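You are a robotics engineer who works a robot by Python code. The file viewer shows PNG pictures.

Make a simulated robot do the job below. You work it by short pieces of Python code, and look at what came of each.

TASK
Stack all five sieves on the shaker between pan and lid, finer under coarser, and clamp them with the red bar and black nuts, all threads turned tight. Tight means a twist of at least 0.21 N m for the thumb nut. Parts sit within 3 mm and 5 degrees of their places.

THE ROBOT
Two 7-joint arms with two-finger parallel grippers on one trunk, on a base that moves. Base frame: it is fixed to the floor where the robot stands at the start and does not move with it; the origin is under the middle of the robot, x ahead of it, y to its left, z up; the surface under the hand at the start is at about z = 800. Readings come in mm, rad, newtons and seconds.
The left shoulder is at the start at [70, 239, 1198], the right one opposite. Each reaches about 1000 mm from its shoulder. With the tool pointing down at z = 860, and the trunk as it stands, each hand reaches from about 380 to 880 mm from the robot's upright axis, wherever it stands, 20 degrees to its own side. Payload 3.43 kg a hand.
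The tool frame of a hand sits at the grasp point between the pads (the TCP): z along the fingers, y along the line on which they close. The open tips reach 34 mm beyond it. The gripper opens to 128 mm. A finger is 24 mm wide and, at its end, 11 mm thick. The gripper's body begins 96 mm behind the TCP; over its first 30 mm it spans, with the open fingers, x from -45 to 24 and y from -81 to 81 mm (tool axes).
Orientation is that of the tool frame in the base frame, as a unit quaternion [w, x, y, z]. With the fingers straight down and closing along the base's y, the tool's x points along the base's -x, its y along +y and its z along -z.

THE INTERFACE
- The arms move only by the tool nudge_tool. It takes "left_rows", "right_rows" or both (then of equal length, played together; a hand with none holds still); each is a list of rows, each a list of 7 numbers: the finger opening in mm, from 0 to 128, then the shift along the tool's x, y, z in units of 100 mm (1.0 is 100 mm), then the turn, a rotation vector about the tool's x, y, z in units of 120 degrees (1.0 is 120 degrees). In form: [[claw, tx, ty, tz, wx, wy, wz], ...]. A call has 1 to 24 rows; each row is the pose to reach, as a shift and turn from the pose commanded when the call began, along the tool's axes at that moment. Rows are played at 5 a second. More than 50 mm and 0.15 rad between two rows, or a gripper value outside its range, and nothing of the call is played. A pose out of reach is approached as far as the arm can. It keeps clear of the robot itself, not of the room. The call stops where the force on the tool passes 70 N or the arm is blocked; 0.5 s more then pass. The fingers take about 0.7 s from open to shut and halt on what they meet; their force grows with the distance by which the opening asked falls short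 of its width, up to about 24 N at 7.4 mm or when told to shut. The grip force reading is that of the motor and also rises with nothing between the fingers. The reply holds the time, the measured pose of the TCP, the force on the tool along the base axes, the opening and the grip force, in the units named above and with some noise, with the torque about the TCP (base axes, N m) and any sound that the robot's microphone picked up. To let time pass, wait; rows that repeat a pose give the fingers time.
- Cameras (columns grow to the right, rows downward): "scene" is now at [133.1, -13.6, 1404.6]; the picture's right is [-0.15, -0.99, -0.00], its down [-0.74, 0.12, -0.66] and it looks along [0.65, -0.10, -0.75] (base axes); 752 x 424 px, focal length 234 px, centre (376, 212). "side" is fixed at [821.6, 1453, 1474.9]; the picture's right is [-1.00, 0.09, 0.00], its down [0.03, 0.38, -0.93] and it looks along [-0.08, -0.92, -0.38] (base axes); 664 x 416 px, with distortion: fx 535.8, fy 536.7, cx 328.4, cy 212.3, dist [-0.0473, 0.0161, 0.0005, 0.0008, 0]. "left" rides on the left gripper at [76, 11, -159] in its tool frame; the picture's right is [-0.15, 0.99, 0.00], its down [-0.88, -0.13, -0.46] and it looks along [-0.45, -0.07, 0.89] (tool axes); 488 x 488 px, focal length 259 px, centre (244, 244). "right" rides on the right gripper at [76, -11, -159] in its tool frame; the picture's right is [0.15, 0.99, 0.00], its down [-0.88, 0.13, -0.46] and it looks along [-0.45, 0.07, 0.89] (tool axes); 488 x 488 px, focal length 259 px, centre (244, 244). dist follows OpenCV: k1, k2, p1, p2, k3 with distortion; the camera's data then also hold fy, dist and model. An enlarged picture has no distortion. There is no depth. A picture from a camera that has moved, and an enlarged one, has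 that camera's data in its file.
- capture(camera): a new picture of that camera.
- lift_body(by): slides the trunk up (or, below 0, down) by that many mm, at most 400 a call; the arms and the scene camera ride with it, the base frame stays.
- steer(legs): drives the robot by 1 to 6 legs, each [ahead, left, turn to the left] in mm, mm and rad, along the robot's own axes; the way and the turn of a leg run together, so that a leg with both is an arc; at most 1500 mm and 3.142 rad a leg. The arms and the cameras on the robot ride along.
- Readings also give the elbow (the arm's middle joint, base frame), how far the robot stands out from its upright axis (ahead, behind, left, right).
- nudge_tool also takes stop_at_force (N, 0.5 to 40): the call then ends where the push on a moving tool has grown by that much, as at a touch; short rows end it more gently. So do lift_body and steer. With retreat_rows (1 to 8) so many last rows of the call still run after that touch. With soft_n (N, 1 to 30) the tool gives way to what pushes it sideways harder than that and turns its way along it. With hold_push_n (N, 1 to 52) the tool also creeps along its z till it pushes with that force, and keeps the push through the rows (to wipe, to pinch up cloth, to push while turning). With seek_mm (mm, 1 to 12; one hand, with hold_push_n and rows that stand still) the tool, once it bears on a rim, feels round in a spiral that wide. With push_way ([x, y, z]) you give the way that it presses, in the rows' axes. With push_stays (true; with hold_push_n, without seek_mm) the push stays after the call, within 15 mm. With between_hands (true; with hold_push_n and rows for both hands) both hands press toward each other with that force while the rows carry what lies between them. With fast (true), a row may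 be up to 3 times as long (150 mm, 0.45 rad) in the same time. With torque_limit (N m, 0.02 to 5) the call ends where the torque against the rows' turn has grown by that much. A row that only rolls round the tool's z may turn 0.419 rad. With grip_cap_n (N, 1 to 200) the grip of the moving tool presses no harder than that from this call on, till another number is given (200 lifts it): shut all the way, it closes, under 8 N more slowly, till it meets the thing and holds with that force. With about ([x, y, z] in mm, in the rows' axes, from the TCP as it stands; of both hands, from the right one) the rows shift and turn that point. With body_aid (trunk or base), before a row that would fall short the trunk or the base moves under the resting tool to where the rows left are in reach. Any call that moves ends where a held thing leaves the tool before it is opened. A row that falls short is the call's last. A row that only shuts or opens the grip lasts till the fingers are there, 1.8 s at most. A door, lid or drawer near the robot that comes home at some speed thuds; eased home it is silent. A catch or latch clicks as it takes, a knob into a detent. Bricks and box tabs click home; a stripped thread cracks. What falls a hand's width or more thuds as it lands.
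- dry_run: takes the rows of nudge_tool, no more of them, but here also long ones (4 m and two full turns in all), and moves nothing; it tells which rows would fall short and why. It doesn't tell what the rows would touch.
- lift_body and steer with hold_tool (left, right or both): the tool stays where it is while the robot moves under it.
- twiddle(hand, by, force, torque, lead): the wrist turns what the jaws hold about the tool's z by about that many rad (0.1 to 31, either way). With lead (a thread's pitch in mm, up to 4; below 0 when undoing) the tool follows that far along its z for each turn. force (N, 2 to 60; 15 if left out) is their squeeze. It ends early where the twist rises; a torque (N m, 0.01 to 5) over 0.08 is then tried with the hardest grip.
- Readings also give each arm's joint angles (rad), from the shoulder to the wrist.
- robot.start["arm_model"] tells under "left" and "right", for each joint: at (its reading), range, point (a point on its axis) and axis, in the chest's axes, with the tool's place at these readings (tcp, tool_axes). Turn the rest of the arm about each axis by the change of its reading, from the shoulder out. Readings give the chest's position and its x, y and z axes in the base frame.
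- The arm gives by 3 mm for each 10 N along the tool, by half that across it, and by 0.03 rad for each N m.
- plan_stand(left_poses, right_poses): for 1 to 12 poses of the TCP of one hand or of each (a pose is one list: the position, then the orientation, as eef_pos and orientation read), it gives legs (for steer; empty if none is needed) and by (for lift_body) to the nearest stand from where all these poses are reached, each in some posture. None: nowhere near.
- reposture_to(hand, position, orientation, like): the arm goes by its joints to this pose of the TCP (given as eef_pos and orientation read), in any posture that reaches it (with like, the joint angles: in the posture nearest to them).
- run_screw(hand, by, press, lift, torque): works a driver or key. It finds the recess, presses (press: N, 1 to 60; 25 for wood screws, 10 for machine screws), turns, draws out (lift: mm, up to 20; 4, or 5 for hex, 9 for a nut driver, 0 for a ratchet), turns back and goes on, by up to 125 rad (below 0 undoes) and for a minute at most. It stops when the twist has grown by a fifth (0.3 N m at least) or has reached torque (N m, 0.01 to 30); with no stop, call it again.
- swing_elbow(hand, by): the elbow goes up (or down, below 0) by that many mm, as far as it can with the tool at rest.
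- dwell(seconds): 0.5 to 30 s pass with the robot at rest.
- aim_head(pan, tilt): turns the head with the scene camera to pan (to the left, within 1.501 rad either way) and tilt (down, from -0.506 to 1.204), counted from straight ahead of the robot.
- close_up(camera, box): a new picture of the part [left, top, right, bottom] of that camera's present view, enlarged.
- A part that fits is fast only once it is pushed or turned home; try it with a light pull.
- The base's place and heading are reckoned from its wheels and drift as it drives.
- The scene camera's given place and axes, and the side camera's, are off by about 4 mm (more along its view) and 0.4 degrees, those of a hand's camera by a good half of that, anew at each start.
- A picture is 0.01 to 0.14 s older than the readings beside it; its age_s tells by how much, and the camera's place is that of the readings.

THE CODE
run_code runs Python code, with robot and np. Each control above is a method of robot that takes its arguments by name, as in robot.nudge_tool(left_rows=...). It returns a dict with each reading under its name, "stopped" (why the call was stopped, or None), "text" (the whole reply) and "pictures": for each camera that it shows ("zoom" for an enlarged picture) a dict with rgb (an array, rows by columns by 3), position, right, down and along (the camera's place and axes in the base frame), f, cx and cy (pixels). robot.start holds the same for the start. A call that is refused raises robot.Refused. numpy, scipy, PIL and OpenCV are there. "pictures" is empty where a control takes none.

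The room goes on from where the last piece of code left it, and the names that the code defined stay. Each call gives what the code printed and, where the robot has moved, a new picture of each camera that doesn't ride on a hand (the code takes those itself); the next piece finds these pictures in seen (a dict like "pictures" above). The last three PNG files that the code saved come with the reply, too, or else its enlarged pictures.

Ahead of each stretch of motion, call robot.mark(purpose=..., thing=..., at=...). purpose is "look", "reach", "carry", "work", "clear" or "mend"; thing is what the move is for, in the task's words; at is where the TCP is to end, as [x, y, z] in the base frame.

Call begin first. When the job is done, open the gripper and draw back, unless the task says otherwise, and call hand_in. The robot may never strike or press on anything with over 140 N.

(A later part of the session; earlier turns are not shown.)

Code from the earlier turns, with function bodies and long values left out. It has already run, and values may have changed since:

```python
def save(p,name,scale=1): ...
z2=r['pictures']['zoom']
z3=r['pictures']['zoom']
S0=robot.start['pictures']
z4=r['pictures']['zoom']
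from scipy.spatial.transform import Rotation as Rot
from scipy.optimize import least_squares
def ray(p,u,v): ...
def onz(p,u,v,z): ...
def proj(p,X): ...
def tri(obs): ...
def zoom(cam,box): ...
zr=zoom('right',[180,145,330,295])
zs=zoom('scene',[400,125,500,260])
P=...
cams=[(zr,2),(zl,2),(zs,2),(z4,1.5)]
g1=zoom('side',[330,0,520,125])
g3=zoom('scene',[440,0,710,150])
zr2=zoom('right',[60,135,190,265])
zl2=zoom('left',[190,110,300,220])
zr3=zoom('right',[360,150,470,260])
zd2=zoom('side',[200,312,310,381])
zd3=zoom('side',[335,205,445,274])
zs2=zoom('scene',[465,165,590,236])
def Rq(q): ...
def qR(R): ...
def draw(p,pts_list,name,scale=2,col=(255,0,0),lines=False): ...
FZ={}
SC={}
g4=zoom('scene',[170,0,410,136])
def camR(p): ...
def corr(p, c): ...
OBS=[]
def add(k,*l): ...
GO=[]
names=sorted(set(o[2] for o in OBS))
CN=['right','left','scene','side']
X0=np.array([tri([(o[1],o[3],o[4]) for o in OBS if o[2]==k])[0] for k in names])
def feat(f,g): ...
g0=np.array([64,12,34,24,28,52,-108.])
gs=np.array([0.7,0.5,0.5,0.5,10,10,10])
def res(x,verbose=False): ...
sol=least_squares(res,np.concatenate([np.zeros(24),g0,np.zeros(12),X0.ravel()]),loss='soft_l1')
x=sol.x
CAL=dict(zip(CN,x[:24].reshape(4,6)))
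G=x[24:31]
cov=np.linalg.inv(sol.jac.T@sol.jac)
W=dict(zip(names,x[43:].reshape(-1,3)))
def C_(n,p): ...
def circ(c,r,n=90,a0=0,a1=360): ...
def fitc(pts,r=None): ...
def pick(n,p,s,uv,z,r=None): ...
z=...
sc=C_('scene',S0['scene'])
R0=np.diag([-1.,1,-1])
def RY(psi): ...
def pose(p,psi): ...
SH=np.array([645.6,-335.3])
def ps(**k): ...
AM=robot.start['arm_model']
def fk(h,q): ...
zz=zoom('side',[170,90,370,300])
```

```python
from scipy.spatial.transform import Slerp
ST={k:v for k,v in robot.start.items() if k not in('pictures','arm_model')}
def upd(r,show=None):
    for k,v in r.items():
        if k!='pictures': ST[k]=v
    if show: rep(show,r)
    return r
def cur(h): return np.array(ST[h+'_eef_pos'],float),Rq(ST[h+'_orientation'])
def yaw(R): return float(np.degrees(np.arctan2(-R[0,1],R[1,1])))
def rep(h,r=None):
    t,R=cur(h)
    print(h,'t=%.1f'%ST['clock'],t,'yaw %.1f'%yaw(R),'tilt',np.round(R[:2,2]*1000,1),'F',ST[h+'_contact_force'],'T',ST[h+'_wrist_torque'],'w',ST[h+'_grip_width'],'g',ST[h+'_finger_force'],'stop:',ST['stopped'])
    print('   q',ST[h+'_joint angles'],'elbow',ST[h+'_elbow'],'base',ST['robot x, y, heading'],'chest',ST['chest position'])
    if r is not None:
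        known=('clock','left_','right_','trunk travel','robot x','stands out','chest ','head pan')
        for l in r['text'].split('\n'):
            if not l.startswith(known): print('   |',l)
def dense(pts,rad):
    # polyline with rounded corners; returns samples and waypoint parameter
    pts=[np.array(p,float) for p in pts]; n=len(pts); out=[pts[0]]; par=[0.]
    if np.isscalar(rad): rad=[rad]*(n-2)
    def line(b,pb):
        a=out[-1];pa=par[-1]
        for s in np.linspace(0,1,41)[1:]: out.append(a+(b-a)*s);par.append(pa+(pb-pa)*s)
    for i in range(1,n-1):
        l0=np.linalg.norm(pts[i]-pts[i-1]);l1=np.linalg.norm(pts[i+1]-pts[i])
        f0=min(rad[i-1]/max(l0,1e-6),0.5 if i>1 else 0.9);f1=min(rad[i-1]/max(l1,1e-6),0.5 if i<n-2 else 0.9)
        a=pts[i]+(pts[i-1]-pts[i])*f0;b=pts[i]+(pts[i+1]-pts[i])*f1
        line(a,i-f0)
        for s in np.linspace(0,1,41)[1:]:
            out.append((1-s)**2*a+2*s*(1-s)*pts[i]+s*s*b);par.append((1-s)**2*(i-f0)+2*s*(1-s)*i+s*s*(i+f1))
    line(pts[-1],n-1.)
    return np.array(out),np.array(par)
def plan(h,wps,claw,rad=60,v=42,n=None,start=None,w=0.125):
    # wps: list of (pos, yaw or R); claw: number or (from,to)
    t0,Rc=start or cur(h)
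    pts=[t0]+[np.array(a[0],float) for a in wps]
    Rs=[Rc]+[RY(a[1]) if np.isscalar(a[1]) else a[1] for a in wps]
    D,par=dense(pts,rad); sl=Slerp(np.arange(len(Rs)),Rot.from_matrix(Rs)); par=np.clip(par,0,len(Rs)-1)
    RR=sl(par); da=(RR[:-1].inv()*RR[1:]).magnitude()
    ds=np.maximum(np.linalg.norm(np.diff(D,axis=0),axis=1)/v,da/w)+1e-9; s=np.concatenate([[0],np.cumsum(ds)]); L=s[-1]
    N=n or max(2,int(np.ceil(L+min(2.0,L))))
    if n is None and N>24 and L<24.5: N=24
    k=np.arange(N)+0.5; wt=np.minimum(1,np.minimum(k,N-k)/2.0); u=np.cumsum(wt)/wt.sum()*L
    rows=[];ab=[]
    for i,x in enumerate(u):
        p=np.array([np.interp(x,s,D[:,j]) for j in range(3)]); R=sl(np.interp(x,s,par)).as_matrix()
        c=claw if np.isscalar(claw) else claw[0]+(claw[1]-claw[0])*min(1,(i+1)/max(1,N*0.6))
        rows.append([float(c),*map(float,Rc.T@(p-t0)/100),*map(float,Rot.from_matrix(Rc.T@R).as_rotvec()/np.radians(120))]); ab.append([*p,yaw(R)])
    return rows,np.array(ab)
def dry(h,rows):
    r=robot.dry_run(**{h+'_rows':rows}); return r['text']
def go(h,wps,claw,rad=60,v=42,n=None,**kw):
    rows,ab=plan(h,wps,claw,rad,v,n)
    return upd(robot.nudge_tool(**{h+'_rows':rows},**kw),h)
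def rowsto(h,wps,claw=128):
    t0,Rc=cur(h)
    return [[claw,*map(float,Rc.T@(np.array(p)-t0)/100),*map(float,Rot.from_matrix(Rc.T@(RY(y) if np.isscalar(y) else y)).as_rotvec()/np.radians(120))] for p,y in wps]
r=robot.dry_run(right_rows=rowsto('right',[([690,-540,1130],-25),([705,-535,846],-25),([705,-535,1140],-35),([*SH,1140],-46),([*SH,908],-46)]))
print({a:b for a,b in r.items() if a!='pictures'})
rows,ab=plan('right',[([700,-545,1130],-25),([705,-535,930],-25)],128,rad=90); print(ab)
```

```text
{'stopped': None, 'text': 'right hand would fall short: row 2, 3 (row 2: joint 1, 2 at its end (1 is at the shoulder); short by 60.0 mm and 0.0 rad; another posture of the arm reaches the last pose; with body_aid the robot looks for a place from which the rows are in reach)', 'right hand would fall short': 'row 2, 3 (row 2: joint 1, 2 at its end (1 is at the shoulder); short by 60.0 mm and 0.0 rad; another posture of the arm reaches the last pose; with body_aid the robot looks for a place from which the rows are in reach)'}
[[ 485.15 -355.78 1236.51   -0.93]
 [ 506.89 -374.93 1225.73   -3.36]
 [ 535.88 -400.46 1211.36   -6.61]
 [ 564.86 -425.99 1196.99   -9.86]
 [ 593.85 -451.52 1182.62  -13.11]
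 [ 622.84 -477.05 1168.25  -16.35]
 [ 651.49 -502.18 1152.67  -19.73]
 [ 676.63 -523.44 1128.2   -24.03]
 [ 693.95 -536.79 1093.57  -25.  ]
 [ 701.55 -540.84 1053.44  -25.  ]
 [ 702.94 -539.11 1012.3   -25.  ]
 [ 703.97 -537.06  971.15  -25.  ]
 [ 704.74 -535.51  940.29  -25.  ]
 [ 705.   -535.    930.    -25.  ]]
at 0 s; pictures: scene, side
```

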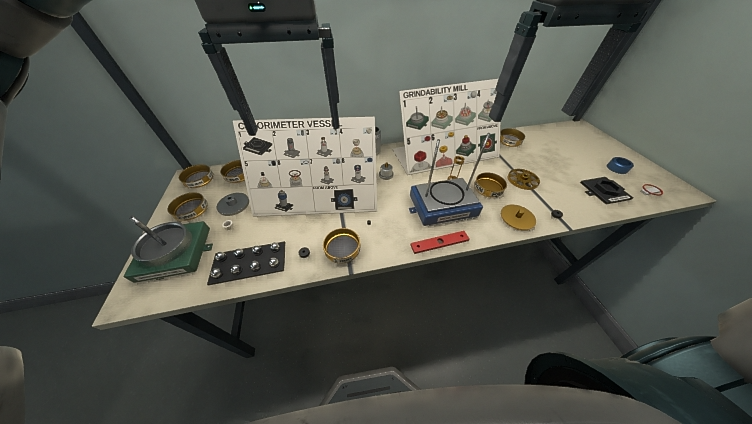

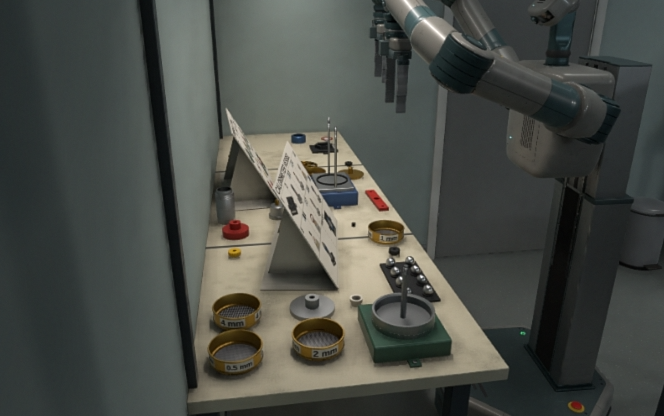

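```python
def tochest(base,p,psi,cz=1198):
    Rb=Rot.from_euler('z',base[2],degrees=True).as_matrix()
    return Rb.T@(np.array(p,float)-[base[0],base[1],cz])-[4,0,-4],Rb.T@RY(psi)
def elbow_at(h,wr,sw):
    S=np.array(AM[h]['point'][1]);d=wr-S;L=np.linalg.norm(d);u=d/L
    if L>766 or L<270: return None
    a=(429.64**2-338.2**2+L*L)/(2*L);r=np.sqrt(429.64**2-a*a)
    up=np.array([0,0,1.])-u*u[2];up/=np.linalg.norm(up);out=np.cross(up,u)*(1 if h=='left' else -1)
    return S+u*a+r*(np.cos(np.radians(sw))*out+np.sin(np.radians(sw))*up)
def ik(h,p,R,sw,q0):
    wr=p-236*R[:,2];E=elbow_at(h,wr,sw)
    if E is None: return None
    def f(q):
        t,Rr,pts=fk(h,q); return np.concatenate([t-p,200*Rot.from_matrix(Rr@R.T).as_rotvec(),0.3*(pts[3]-E)])
    s=least_squares(f,q0,method='lm'); return s.x if s.cost<2 else None
def marg(h,q):
    rg=np.array(AM[h]['range']); m=np.minimum(q-rg[:,0],rg[:,1]-q); return m.min(),int(m.argmin())+1
QN=np.array([1.7,0.6,-1.5,1.3,-1.2,1.5,-1.8])
def survey(h,base,poses,cz=1198,sws=(0,20,40,60)):
    for p,psi in poses:
        pc,R=tochest(base,p,psi,cz); L=np.linalg.norm(pc-236*R[:,2]-AM[h]['point'][1]); o=[]
        for sw in sws:
            q=ik(h,pc,R,sw,QN); o.append(None if q is None else (round(float(marg(h,q)[0]),2),marg(h,q)[1]))
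            if sw==20: qq=q
        print(h,np.array(p),psi,'L=%d'%L,o,qq)
survey('right',(0,0,0),[([478,-349,1240],0),([700,-540,1170],-25),([705,-535,846],-25),([*SH,1140],-46),([*SH,908],-46)])
print()
survey('right',(0,0,0),[([700,-540,1170],-25),([705,-535,846],-25),([*SH,1140],-46),([*SH,908],-46)],cz=1280)
print('A')
survey('right',(270,-330,0),[([998,-787,846],0),([998,-787,1140],0),([*SH,1140],-46),([*SH,935],-46)])
for cz in (1198,1280):
  print('B',cz)
  B=(180,40,-22)
  survey('left',B,[([926,561,846],0),([933,411,846],0),([760,533,846],0),([521,23,846],-46),([521,23,1140],-46),([*SH,1140],-46),([*SH,960],-46),([518,136,835],-46),([641,-263,1120],-46)],cz)
  survey('right',B,[([*SH,1140],-46),([*SH,935],-46),([551,-561,850],-46),([496,-273,834],-84),([*SH,1120],-86),([541,-695,835],-46),([650,-407,1120],-46)],cz)
```

```text
right [ 478 -349 1240] 0 L=507 [(0.18, 6), (0.19, 3), (-0.19, 3), (-0.47, 3)] [ 2.73  0.87 -2.38  1.88 -0.9   1.57 -2.42]
right [ 700 -540 1170] -25 L=730 [(0.17, 6), (0.28, 7), (-0.01, 3), (-0.37, 3)] [ 2.11  0.73 -2.18  0.81 -1.13  1.69 -2.72]
right [ 705 -535  846] -25 L=710 [(0.4, 7), (0.39, 7), (0.18, 3), (-0.2, 3)] [ 1.55  0.83 -1.94  0.96 -1.35  1.26 -2.61]
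right [ 645.6 -335.3 1140. ] -46 L=611 [(0.24, 6), (0.45, 3), (0.05, 3), (-0.28, 3)] [ 2.19  0.74 -2.11  1.48 -1.12  1.52 -1.73]
right [ 645.6 -335.3  908. ] -46 L=586 [(0.49, 6), (0.51, 3), (0.09, 3), (-0.25, 3)] [ 1.78  0.8  -2.05  1.59 -1.42  1.24 -1.61]

right [ 700 -540 1170] -25 L=710 [(0.28, 6), (0.35, 7), (-0.0, 3), (-0.36, 3)] [ 2.02  0.81 -2.15  0.96 -1.18  1.55 -2.65]
right [ 705 -535  846] -25 L=727 [(0.34, 7), (0.33, 7), (0.27, 7), (-0.1, 3)] [ 1.38  0.77 -1.86  0.83 -1.38  1.17 -2.67]
right [ 645.6 -335.3 1140. ] -46 L=592 [(0.33, 6), (0.46, 3), (0.05, 3), (-0.28, 3)] [ 2.06  0.78 -2.1   1.56 -1.22  1.41 -1.67]
right [ 645.6 -335.3  908. ] -46 L=598 [(0.58, 6), (0.56, 3), (0.13, 3), (-0.21, 3)] [ 1.61  0.78 -2.01  1.54 -1.52  1.16 -1.6 ]
A
right [ 998 -787  846] 0 L=702 [(0.11, 7), (0.1, 7), (0.03, 7), (-0.18, 3)] [ 1.56  0.73 -1.95  1.01 -1.36  1.25 -2.9 ]
right [ 998 -787 1140] 0 L=716 [(0.07, 7), (0.02, 7), (-0.07, 7), (-0.29, 3)] [ 2.04  0.67 -2.1   0.91 -1.15  1.63 -2.98]
right [ 645.6 -335.3 1140. ] -46 L=425 [(0.31, 6), (0.35, 4), (0.35, 4), (0.31, 1)] [ 2.13  0.31 -1.6   2.16 -1.04  1.4  -0.54]
right [ 645.6 -335.3  935. ] -46 L=385 [(0.23, 4), (0.23, 4), (0.23, 4), (0.21, 3)] [ 1.81  0.23 -1.89  2.29 -1.56  1.22 -0.32]
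B 1198
left [926 561 846] 0 L=683 [(0.0, 7), (-0.01, 7), (-0.16, 3), (-0.54, 3)] [ 1.64  1.34 -2.02  1.13 -1.39  1.23 -3.01]
left [933 411 846] 0 L=633 [(0.37, 7), (0.37, 7), (-0.11, 3), (-0.48, 3)] [ 1.7   1.22 -2.08  1.39 -1.45  1.2  -2.63]
left [760 533 846] 0 L=530 [(0.2, 3), (0.33, 7), (0.3, 7), (-1.17, 3)] [ 1.02  1.73 -1.43  1.81 -1.59  1.16 -2.67]
left [521  23 846] -46 L=305 [(-0.02, 4), (-0.02, 4), (-0.02, 4), (-0.03, 3)] [ 1.63  0.42 -2.1   2.53 -1.97  1.24 -1.4 ]
left [ 521   23 1140] -46 L=336 [(0.08, 4), (0.08, 4), (0.08, 4), (0.08, 4)] [ 2.27  0.56 -1.66  2.44 -0.95  1.33 -1.79]
left [ 645.6 -335.3 1140. ] -46 L=676 [(0.22, 6), (0.25, 2), (0.21, 2), (0.12, 2)] [ 1.98 -0.15 -1.68  1.17 -1.13  1.58 -2.26]
left [ 645.6 -335.3  960. ] -46 L=651 [(0.28, 2), (0.25, 2), (0.18, 2), (0.06, 2)] [ 1.76 -0.15 -1.84  1.3  -1.31  1.34 -2.17]
left [518 136 835] -46 L=242 [None, None, None, None] None
left [ 641 -263 1120] -46 L=608 [(0.26, 6), (0.43, 2), (0.37, 2), (0.27, 2)] [ 1.99  0.03 -1.7   1.5  -1.14  1.5  -2.14]
right [ 645.6 -335.3 1140. ] -46 L=538 [(0.26, 6), (0.54, 6), (0.25, 3), (-0.06, 3)] [ 2.16  0.6  -1.94  1.78 -1.1   1.47 -1.66]
right [ 645.6 -335.3  935. ] -46 L=507 [(0.46, 6), (0.56, 3), (0.19, 3), (-0.11, 3)] [ 1.83  0.61 -2.    1.89 -1.45  1.24 -1.52]
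right [ 551 -561  850] -46 L=541 [(0.54, 6), (0.46, 3), (-0.03, 3), (-0.37, 3)] [ 1.73  1.04 -2.1   1.76 -1.56  1.17 -2.02]
right [ 496 -273  834] -84 L=368 [(0.17, 4), (0.17, 4), (0.12, 3), (-0.15, 3)] [ 1.64  0.67 -2.1   2.34 -1.88  1.19 -0.34]
right [ 645.6 -335.3 1120. ] -86 L=531 [(0.28, 6), (0.56, 6), (0.24, 3), (-0.07, 3)] [ 2.14  0.6  -1.95  1.8  -1.13  1.44 -0.94]
right [ 541 -695  835] -46 L=634 [(0.55, 7), (0.55, 3), (0.02, 3), (-0.36, 3)] [ 1.62  1.07 -2.02  1.38 -1.46  1.19 -2.44]
right [ 650 -407 1120] -46 L=557 [(0.27, 6), (0.54, 3), (0.15, 3), (-0.17, 3)] [ 2.16  0.68 -2.02  1.7  -1.13  1.46 -1.82]
B 1280
left [926 561 846] 0 L=701 [(-0.05, 7), (-0.05, 7), (-0.11, 7), (-0.28, 3)] [ 1.18  1.28 -1.63  1.02 -1.43  1.15 -3.05]
left [933 411 846] 0 L=652 [(0.33, 7), (0.35, 7), (0.1, 3), (-0.32, 3)] [ 1.36  1.18 -1.83  1.29 -1.52  1.12 -2.65]
left [760 533 846] 0 L=553 [(-0.19, 3), (0.08, 3), (0.35, 7), (-0.96, 3)] [ 1.99  1.68 -2.48  1.72 -1.7   1.09 -2.67]
left [521  23 846] -46 L=343 [(0.1, 4), (0.1, 4), (0.09, 3), (-0.13, 3)] [ 1.46  0.41 -2.21  2.41 -2.17  1.22 -1.41]
left [ 521   23 1140] -46 L=300 [(-0.03, 4), (-0.03, 4), (-0.03, 4), (-0.03, 4)] [ 2.12  0.52 -1.76  2.54 -1.21  1.24 -1.64]
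left [ 645.6 -335.3 1140. ] -46 L=658 [(0.27, 2), (0.26, 2), (0.2, 2), (0.1, 2)] [ 1.88 -0.14 -1.75  1.26 -1.21  1.46 -2.21]
left [ 645.6 -335.3  960. ] -46 L=656 [(0.27, 2), (0.23, 2), (0.15, 2), (0.02, 2)] [ 1.64 -0.17 -1.92  1.27 -1.39  1.25 -2.16]
left [518 136 835] -46 L=293 [(-0.05, 4), (-0.05, 4), (-0.05, 4), (-0.25, 3)] [ 1.3   0.78 -2.2   2.57 -2.38  1.34 -1.61]
left [ 641 -263 1120] -46 L=591 [(0.35, 6), (0.43, 2), (0.36, 2), (0.23, 2)] [ 1.89  0.03 -1.77  1.57 -1.24  1.39 -2.08]
right [ 645.6 -335.3 1140. ] -46 L=516 [(0.34, 6), (0.6, 3), (0.23, 3), (-0.08, 3)] [ 2.04  0.61 -1.97  1.86 -1.23  1.37 -1.59]
right [ 645.6 -335.3  935. ] -46 L=517 [(0.54, 6), (0.54, 3), (0.18, 3), (-0.12, 3)] [ 1.68  0.6  -2.03  1.85 -1.59  1.17 -1.49]
right [ 551 -561  850] -46 L=564 [(0.63, 6), (0.58, 3), (0.07, 3), (-0.29, 3)] [ 1.48  1.01 -1.98  1.68 -1.68  1.1  -2.02]
right [ 496 -273  834] -84 L=403 [(0.28, 4), (0.28, 4), (0.09, 3), (-0.18, 3)] [ 1.46  0.64 -2.13  2.23 -2.05  1.15 -0.34]
right [ 645.6 -335.3 1120. ] -86 L=512 [(0.36, 6), (0.59, 3), (0.22, 3), (-0.09, 3)] [ 2.01  0.62 -1.97  1.87 -1.26  1.34 -0.88]
right [ 541 -695  835] -46 L=655 [(0.51, 7), (0.53, 7), (0.17, 3), (-0.24, 3)] [ 1.38  1.03 -1.87  1.28 -1.53  1.1  -2.47]
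right [ 650 -407 1120] -46 L=539 [(0.36, 6), (0.53, 3), (0.14, 3), (-0.18, 3)] [ 2.02  0.7  -2.03  1.77 -1.26  1.36 -1.76]
at 0 s; pictures: none, as the robot has not moved
```

```python
qs=np.array(ST['right_joint angles'])
for tgt,psi in [([700,-540,1170],-25),([620,-560,1150],-25),([560,-560,1100],-25),([520,-560,1050],-25),([560,-600,1020],-25)]:
  for sw in (0,15,30):
    pc,R=tochest((0,0,0),tgt,psi); q=ik('right',pc,R,sw,QN)
    pts=[fk('right',qs+(q-qs)*s) for s in np.linspace(0,1,21)]
    T=np.array([p[0] for p in pts]); a=T[0];b=T[-1];u=(b-a)/np.linalg.norm(b-a)
    s=np.clip((T-a)@u,0,np.linalg.norm(b-a)); dev=np.linalg.norm(T-a-np.outer(s,u),axis=1)
    print(tgt,sw,q,'dev %d'%dev.max(),'zmin %d'%(T[:,2].min()+1194),'tilt %d'%max(np.degrees(np.arccos(-p[1][2,2].clip(-1,1))) for p in pts),T[10]+[4,0,1194])
def emu(h,base,wps,dz=0):
    b0=ST['robot x, y, heading']; Rb=Rot.from_euler('z',base[2],degrees=True).as_matrix(); Rn=Rot.from_euler('z',b0[2]).as_matrix()
    w=[(Rn@Rb.T@(np.array(p,float)-[base[0],base[1],dz])+[b0[0],b0[1],0],y-base[2]+np.degrees(b0[2])) for p,y in wps]
    return dry(h,rowsto(h,w))
seqL=[([915,560,1130],10),([926,561,846],10),([910,550,1150],10),([*SH,1150],-40),([*SH,960],-46),([*SH,1150],-40),([760,533,1150],10),([760,533,846],10),([760,533,1150],10),([933,411,1150],5),([933,411,846],5),([933,411,1150],5),([*SH,1150],-40),([540,-100,1100],-40),([521,23,846],-40)]
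for B in [(180,40,-22),(150,60,-20),(180,90,-22),(220,80,-25),(270,75,-25),(220,20,0),(130,90,-30)]:
    print(B,emu('left',B,seqL))
```

```text
[700, -540, 1170] 0 [ 1.96  0.78 -1.75  0.81 -1.44  1.83 -2.68] dev 273 zmin 1014 tilt 30 [ 470.3  -667.04 1075.51]
[700, -540, 1170] 15 [ 2.07  0.75 -2.07  0.81 -1.21  1.72 -2.71] dev 267 zmin 989 tilt 35 [ 476.48 -640.1  1045.57]
[700, -540, 1170] 30 [ 2.17  0.69 -2.38  0.81 -0.98  1.62 -2.76] dev 264 zmin 962 tilt 41 [ 483.03 -608.61 1014.38]
[620, -560, 1150] 0 [ 2.06  1.03 -1.85  1.23 -1.38  1.79 -2.52] dev 212 zmin 1049 tilt 26 [ 431.02 -638.2  1107.64]
[620, -560, 1150] 15 [ 2.28  0.96 -2.26  1.23 -1.19  1.63 -2.57] dev 205 zmin 1021 tilt 32 [ 444.   -610.46 1072.57]
[620, -560, 1150] 30 [ 2.42  0.86 -2.6   1.23 -0.98  1.49 -2.65] dev 195 zmin 994 tilt 39 [ 460.5  -572.84 1038.4 ]
[560, -560, 1100] 0 [ 2.1   1.2  -1.93  1.52 -1.39  1.72 -2.41] dev 182 zmin 1044 tilt 21 [ 402.02 -620.57 1113.67]
[560, -560, 1100] 15 [ 2.43  1.11 -2.43  1.52 -1.22  1.53 -2.46] dev 170 zmin 1016 tilt 29 [ 418.72 -591.39 1072.32]
[560, -560, 1100] 30 [ 2.59  0.97 -2.78  1.52 -1.04  1.35 -2.55] dev 153 zmin 990 tilt 36 [ 442.23 -548.   1037.  ]
[520, -560, 1050] 0 [ 2.07  1.32 -1.95  1.69 -1.44  1.66 -2.35] dev 175 zmin 1023 tilt 17 [ 383.22 -615.96 1111.65]
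[520, -560, 1050] 15 [ 2.51  1.21 -2.57  1.69 -1.29  1.45 -2.4 ] dev 163 zmin 995 tilt 27 [ 400.25 -586.16 1062.78]
[520, -560, 1050] 30 [ 2.67  1.05 -2.91  1.69 -1.12  1.25 -2.48] dev 141 zmin 972 tilt 34 [ 428.16 -539.21 1026.62]
[560, -600, 1020] 0 [ 1.83  1.27 -1.77  1.48 -1.5   1.64 -2.5 ] dev 186 zmin 998 tilt 17 [ 404.24 -646.33 1109.78]
[560, -600, 1020] 15 [ 2.24  1.19 -2.36  1.48 -1.32  1.45 -2.53] dev 176 zmin 969 tilt 25 [ 411.52 -624.04 1061.23]
[560, -600, 1020] 30 [ 2.44  1.06 -2.75  1.48 -1.13  1.26 -2.6 ] dev 157 zmin 942 tilt 33 [ 432.53 -583.02 1019.18]
Traceback (most recent call last):
  File "code15", line 16, in <module>
    print(B,emu('left',B,seqL))
            ~~~^^^^^^^^^^^^^^^
  File "code15", line 13, in emu
    return dry(h,rowsto(h,w))
  File "code13", line 53, in dry
    r=robot.dry_run(**{h+'_rows':rows}); return r['text']
Refused: row 9 goes too far
at 0 s; pictures: scene, side
```

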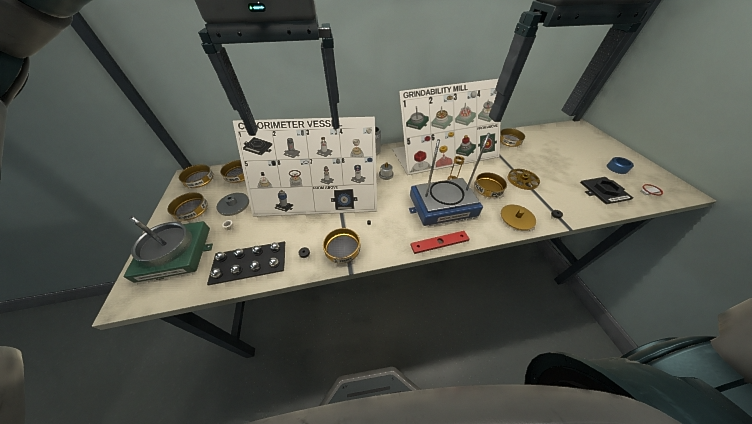

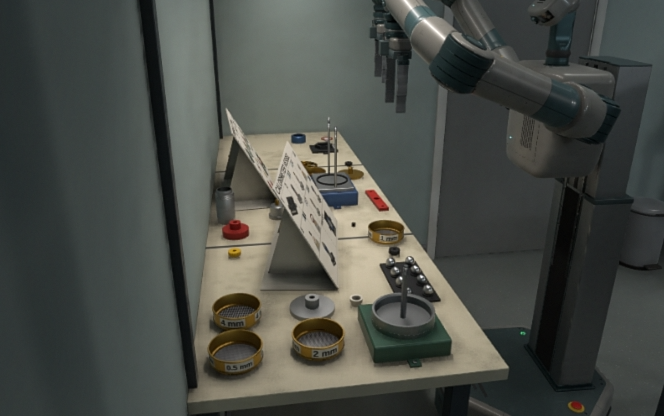

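```python
tgt=[570,-575,1080];pc,R=tochest((0,0,0),tgt,-25); q=ik('right',pc,R,0,QN); print(q)
robot.mark(purpose='reach',thing='pan',at=[705,-535,846])
r=upd(robot.reposture_to(hand='right',position=tgt,orientation=[float(a) for a in qR(RY(-25))],like=[float(a) for a in q]),'right')
def cap(h): return robot.capture(camera=h)['pictures'][h]
p=cap('right'); t,R=cur('right'); print(R.T@(p['position']-t))
draw(C_('right',p),[circ([706,-535.6,832],54,40),circ([551.4,-560.6,810],54.3,40)],'a.png')
```

```text
[ 2.02  1.2  -1.88  1.47 -1.42  1.7  -2.45]
right t=7.5 [ 570.7 -574.  1080.8] yaw -25.0 tilt [0. 0.] F [0.8, -0.3, 0.8] T [0.0, 0.0, -0.02] w 128.0 g 0.2 stop: None
   q [1.957, 1.218, -1.773, 1.492, -1.454, 1.738, -2.436] elbow [237.0, -633.7, 1259.8] base [0.6, 1.7, -0.0] chest [4.6, -2.1, 1198.0]
[  76.64  -12.84 -160.6 ]
at 7 s; pictures: scene, side, a.png
```

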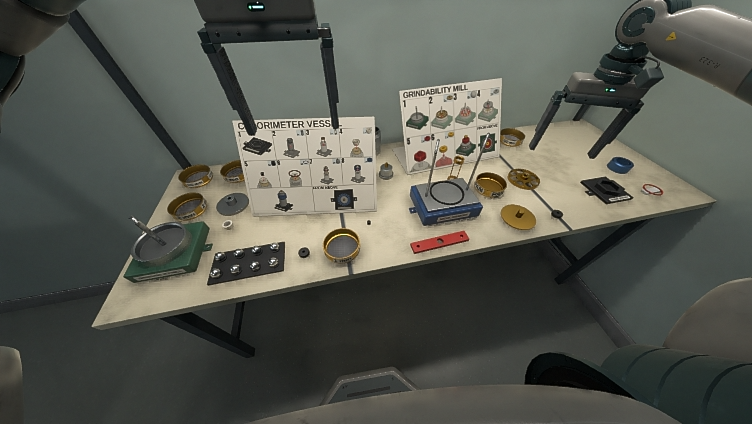

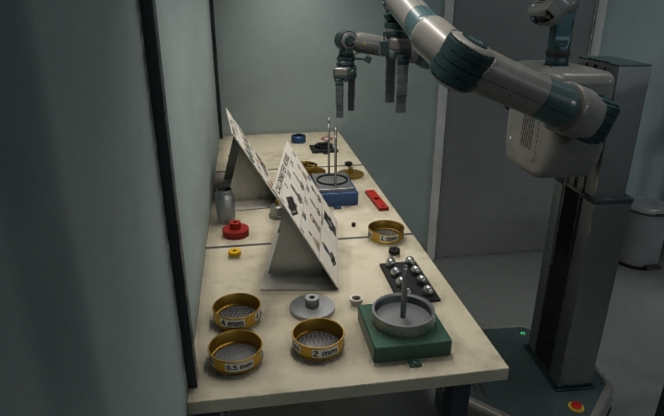

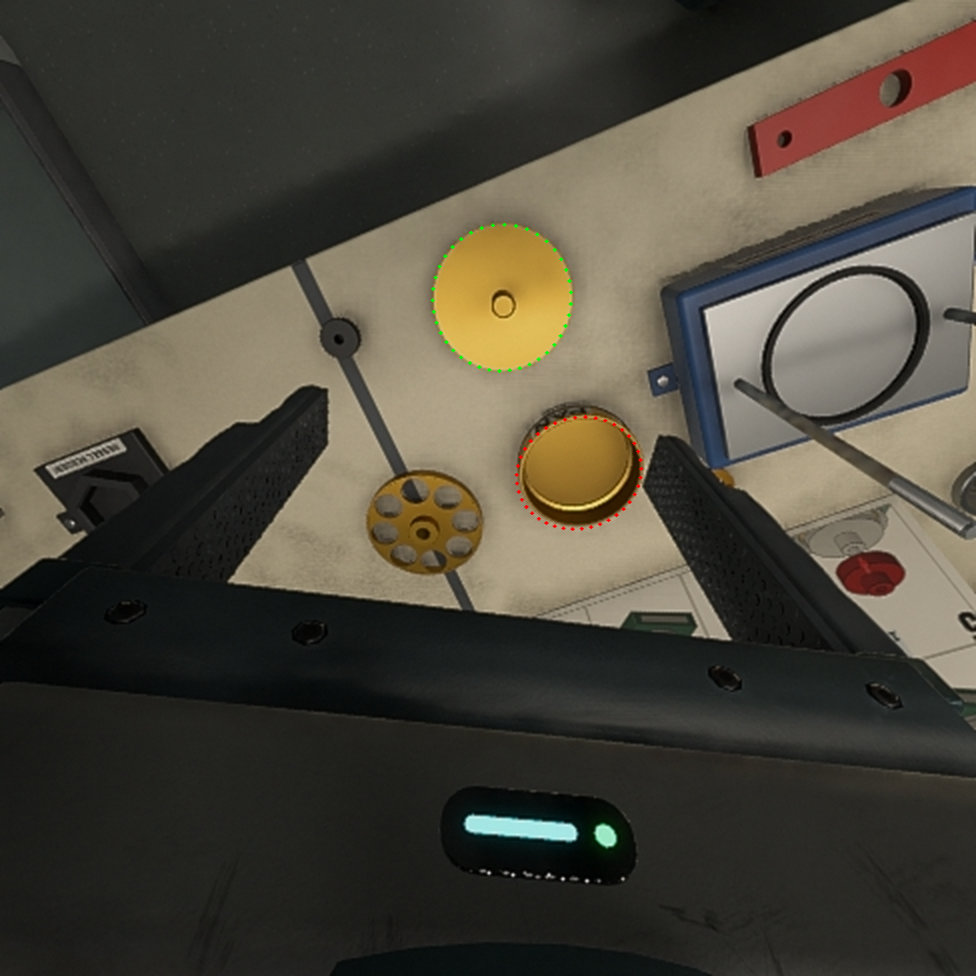

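```python
CAMLOG={'right':[],'left':[]}
def logcam(h):
    p=cap(h); t,R=cur(h); CAMLOG[h].append((R.T@(p['position']-t),R.T@camR(p))); return p
for h in CAMLOG:
    R=Rq(robot.start[h+'_orientation']);t=np.array(robot.start[h+'_eef_pos']); CAMLOG[h].append((R.T@(S0[h]['position']-t),R.T@camR(S0[h])))
p=logcam('right')
def zoomon(cam,pts,m=8,p=None):
    p=p or cap(cam); uv=proj(C_(cam,p),np.array(pts)); H,Wd=p['rgb'].shape[:2]
    a=np.maximum(uv.min(0)-m,0);b=np.minimum(uv.max(0)+m,[Wd,H])
    return zoom(cam,[a[0],a[1],b[0],b[1]])
y1=zoomon('right',circ([705,-535,832],58)); draw(C_('right',y1),[circ([704.5,-535.6,832],54,40)],'a.png')
y2=zoomon('right',np.vstack([circ([*SH,865],58),[W['rodRtop'],W['pFR']]])); draw(C_('right',y2),[circ([*SH,865],50,40),np.array([W['rodRtop'],W['pFR']])],'b.png')
y3=zoomon('right',np.vstack([circ(W['nut2'],20),circ([551.4,-560.6,810],55)])); draw(C_('right',y3),[circ(W['nut2'],15.6,24),circ(W['knob'],7.5,12),circ([551.4,-560.6,810],54.3,40),W['nut2']],'c.png')
```

```text
at 7 s; pictures: a.png, b.png, c.png
```

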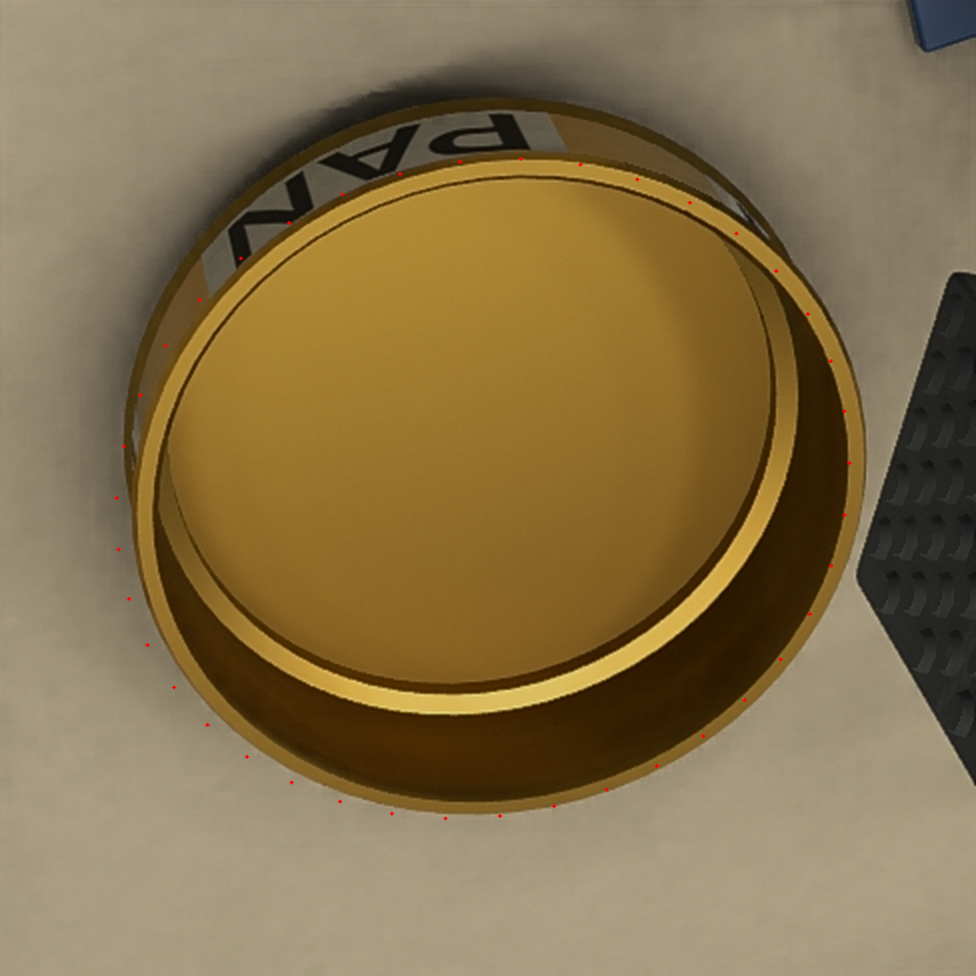

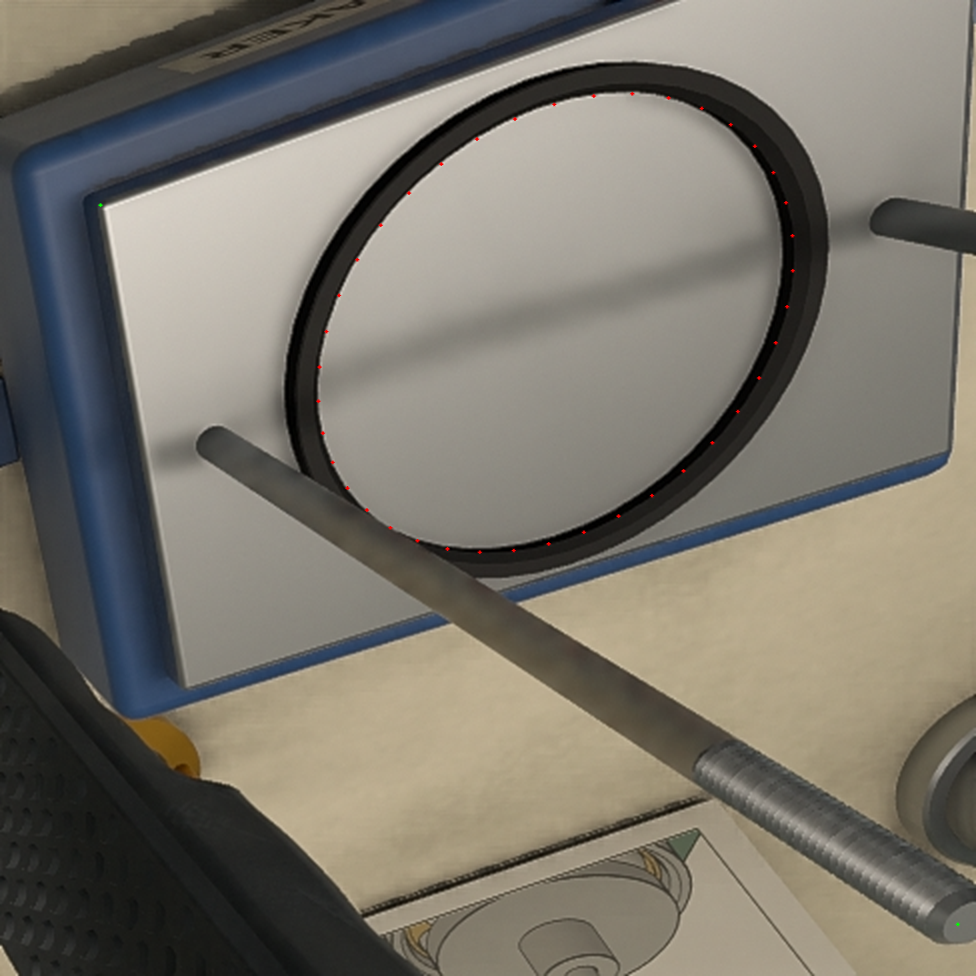

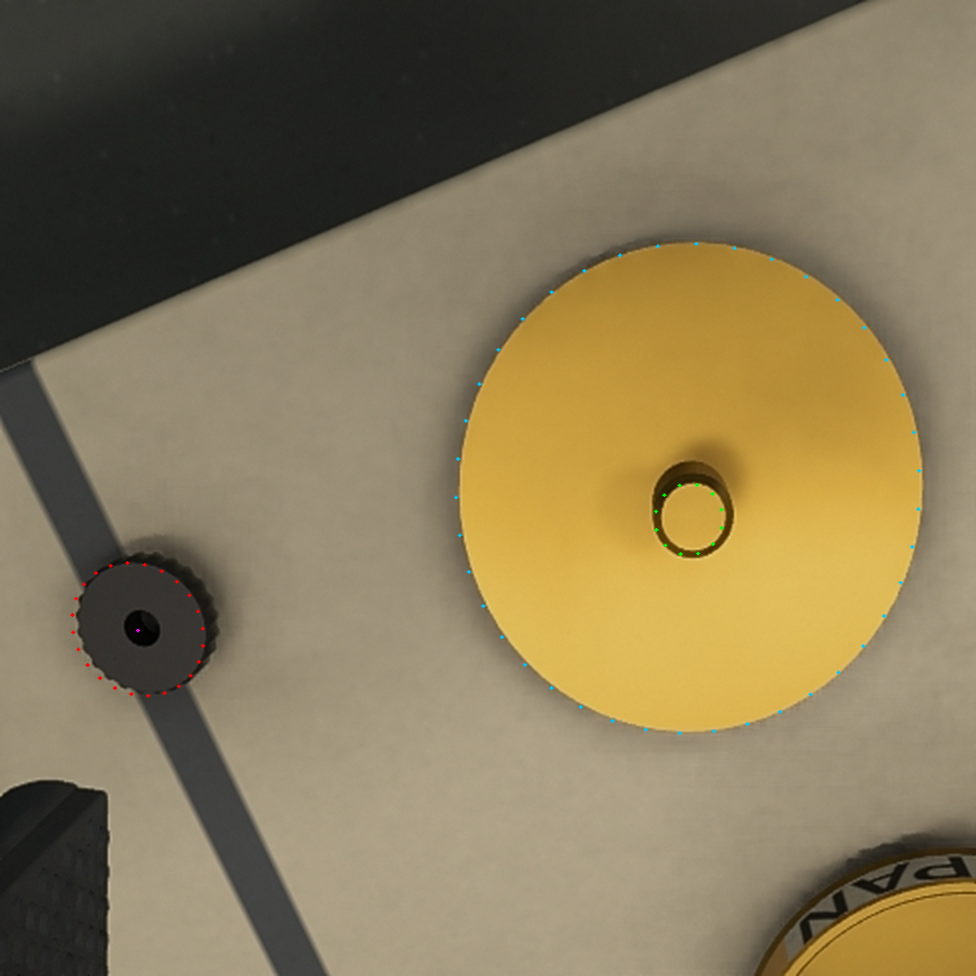

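```python
for z in (831,832,833,834,835):
    print(z,pick('right',y1,2,[(134,510),(520,157),(866,460),(470,814),(247,745),(745,709)],z)[0],pick('scene',zs2,2,[(137,168),(265,86),(509,238),(375,322)],z)[0])
PAN=np.array([704.0,-532.8])
print(dry('right',rowsto('right',[([695,-540,960],-25),([*PAN,842],-25),([*PAN,1140],-35),([*SH,1140],-46),([*SH,903],-46),([*SH,1140],-46)])))
print('A',emu('right',(280,-380,0),[([900,-760,1140],-15),([998,-787,950],-10),([998,-787,842],-10),([998,-787,900],-10),([850,-780,1140],-30)]))
```

```text
831 [ 705.2  -533.18   53.95] [ 706.   -535.59   54.38]
832 [ 704.68 -533.23   53.82] [ 704.99 -534.69   54.29]
833 [ 704.17 -533.28   53.69] [ 703.98 -533.79   54.19]
834 [ 703.66 -533.33   53.55] [ 702.97 -532.89   54.1 ]
835 [ 703.15 -533.39   53.42] [ 701.95 -531.99   54.  ]
every row is in reach
A every row is in reach
at 7 s; pictures: scene, side
```

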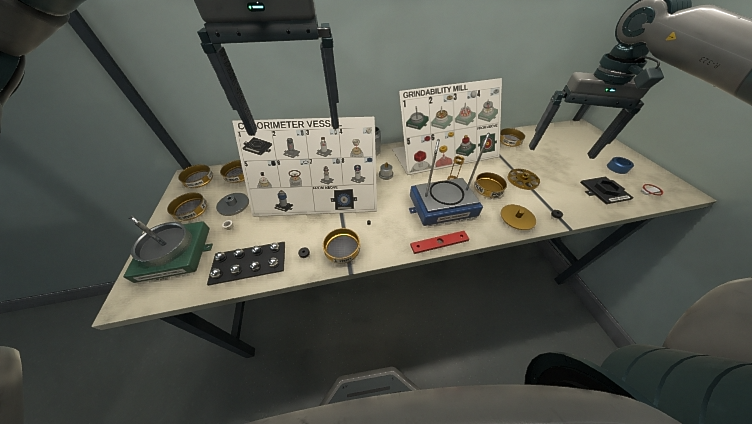

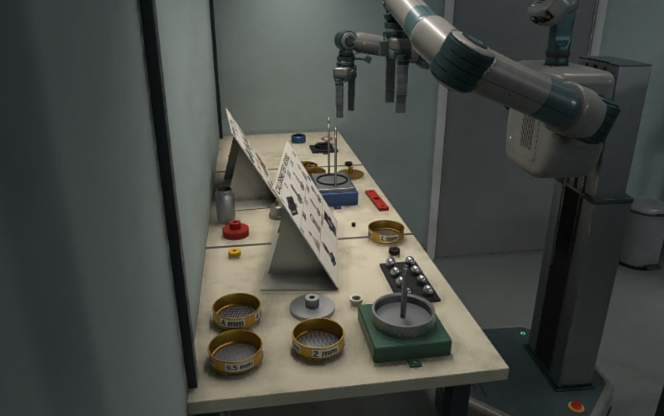

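```python
PAN=np.array([703.9,-533.3])
CAMOFF={'right':np.array([76.8,-12.6,-161.6]),'left':np.array([77.2,10.6,-160.6])}
def sync(h):
    # refine the TCP reading with the hand camera's (noise-free) pose
    p=logcam(h); off=np.mean([a for a,b in CAMLOG[h]],0); Rm=Rot.from_matrix([b for a,b in CAMLOG[h]]).mean().as_matrix()
    R=camR(p)@Rm.T; t=p['position']-R@off
    print('   cam off',CAMLOG[h][-1][0],'mean',off,'tcp',t,'tilt',R[:2,2]*1000)
    return t,R,p
r=go('right',[([*PAN,960],-25),([*PAN,845],-25)],128,rad=65,v=38)
t,R,p=sync('right')
draw(C_('right',p),[circ([*PAN,833.5],53.7,40)],'a.png')
```

```text
right t=9.9 [ 703.8 -534.3  844.5] yaw -25.0 tilt [-2.   0.4] F [0.0, -0.1, -0.7] T [0.01, 0.01, -0.03] w 128.0 g 0.0 stop: None
   q [1.506, 0.86, -1.815, 1.002, -1.447, 1.299, -2.576] elbow [372.4, -544.5, 1167.8] base [0.6, 1.7, -0.0] chest [5.6, -2.9, 1197.4]
   | right joints allow a turn about the tool's z of: [5.585, -0.349]
   cam off [  75.12  -12.82 -160.45] mean [  76.21  -12.64 -161.08] tcp [ 704.78 -535.15  843.92] tilt [-1.34 -0.25]
at 10 s; pictures: scene, side, a.png
```

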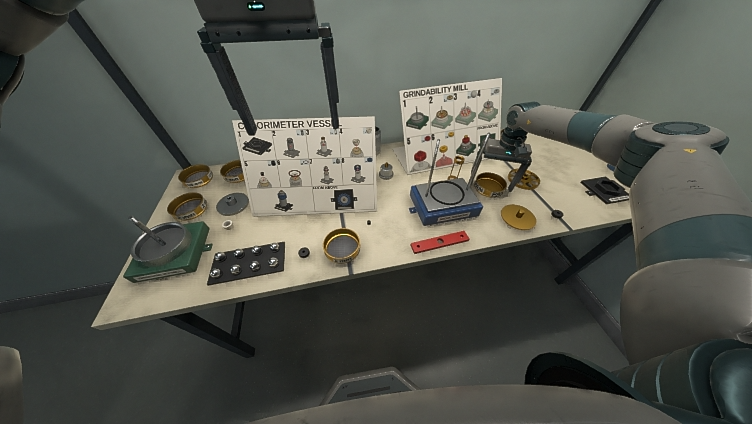

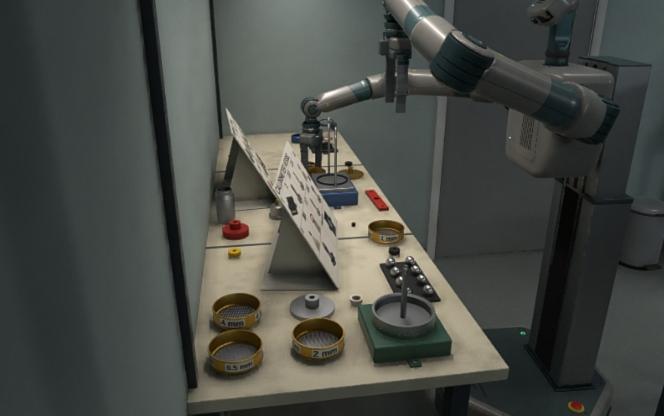

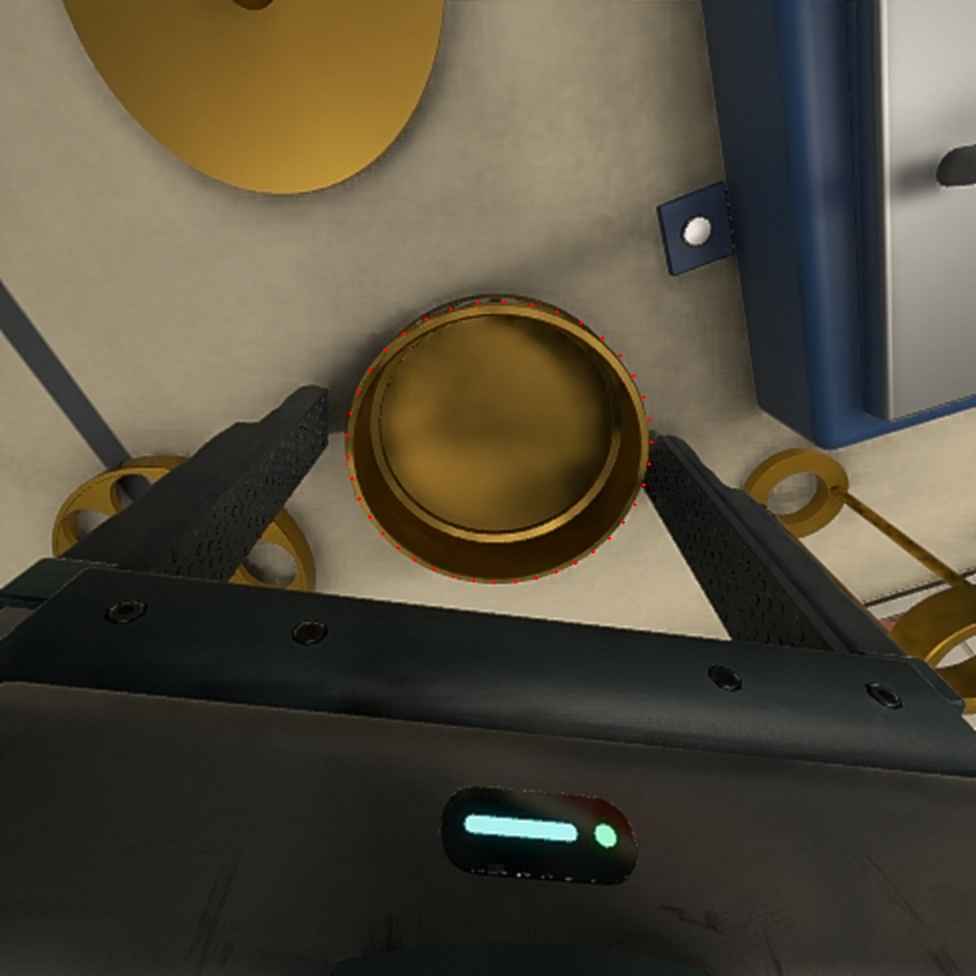

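```python
def grip(h,w,**kw): return upd(robot.nudge_tool(**{h+'_rows':[[w,0,0,0,0,0,0]]},**kw),h)
r=grip('right',0)
t,R,p=sync('right')
h1=zoomon('right',circ([*PAN,833.5],56),p=p)
if 100<ST['right_grip_width']<112:
    robot.mark(purpose='carry',thing='pan',at=[645.6,-335.3,907])
    r=go('right',[([*PAN,1150],-35),([*SH,1140],-46)],0,rad=70,v=42)
    t,R,p=sync('right')
    draw(C_('right',p),[circ(t-[0,0,11.5],53.7,40),circ([*SH,865],50,40),np.array([W['rodLtop'],W['rodRtop'],W['pFR'],W['pFL']])],'a.png')
    h2=zoom('right',[150,110,350,310]); 
    draw(C_('right',h2),[circ(t-[0,0,11.5],53.7,40),circ([*SH,865],50,40),np.array([W['rodLtop'],W['rodRtop'],W['pFR'],W['pFL']])],'b.png')
    s1=zoomon('side',circ(t-[0,0,30],70),m=10); save(s1,'c.png',1.5)
```

```text
right t=10.8 [ 703.7 -534.1  844.5] yaw -24.8 tilt [-1.5  2.4] F [-1.0, -0.1, -0.1] T [-0.05, -0.02, 0.0] w 107.5 g 23.6 stop: None
   q [1.504, 0.86, -1.813, 1.002, -1.447, 1.3, -2.576] elbow [372.4, -544.5, 1167.8] base [0.6, 1.7, -0.0] chest [5.6, -2.9, 1197.3]
   | right joints allow a turn about the tool's z of: [5.585, -0.349]
   cam off [  75.13  -12.29 -160.54] mean [  75.94  -12.55 -160.95] tcp [ 704.45 -534.7   844.11] tilt [-1.76  0.75]
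right t=13.0 [ 703.5 -532.9 1084.5] yaw -33.1 tilt [-3.3  3.1] F [-0.5, -0.1, 0.5] T [0.01, -0.01, 0.01] w 0.0 g 18.1 stop: stopped in row 8 (right hand): the held thing left the tool; the commanded pose is now the measured one
   q [1.885, 0.855, -1.817, 0.998, -1.395, 1.674, -2.435] elbow [365.2, -541.4, 1284.6] base [0.6, 1.7, -0.0] chest [5.6, -3.0, 1197.8]
   | right joints allow a turn about the tool's z of: [5.411, -0.524]
   | heard: thud
   | stopped in row 8 (right hand): the held thing left the tool; the commanded pose is now the measured one
   cam off [  77.86  -11.77 -162.37] mean [  76.32  -12.4  -161.23] tcp [ 702.6  -531.79 1085.71] tilt [-3.05  1.54]
at 13 s; pictures: scene, side, a.png, b.png, c.png
```

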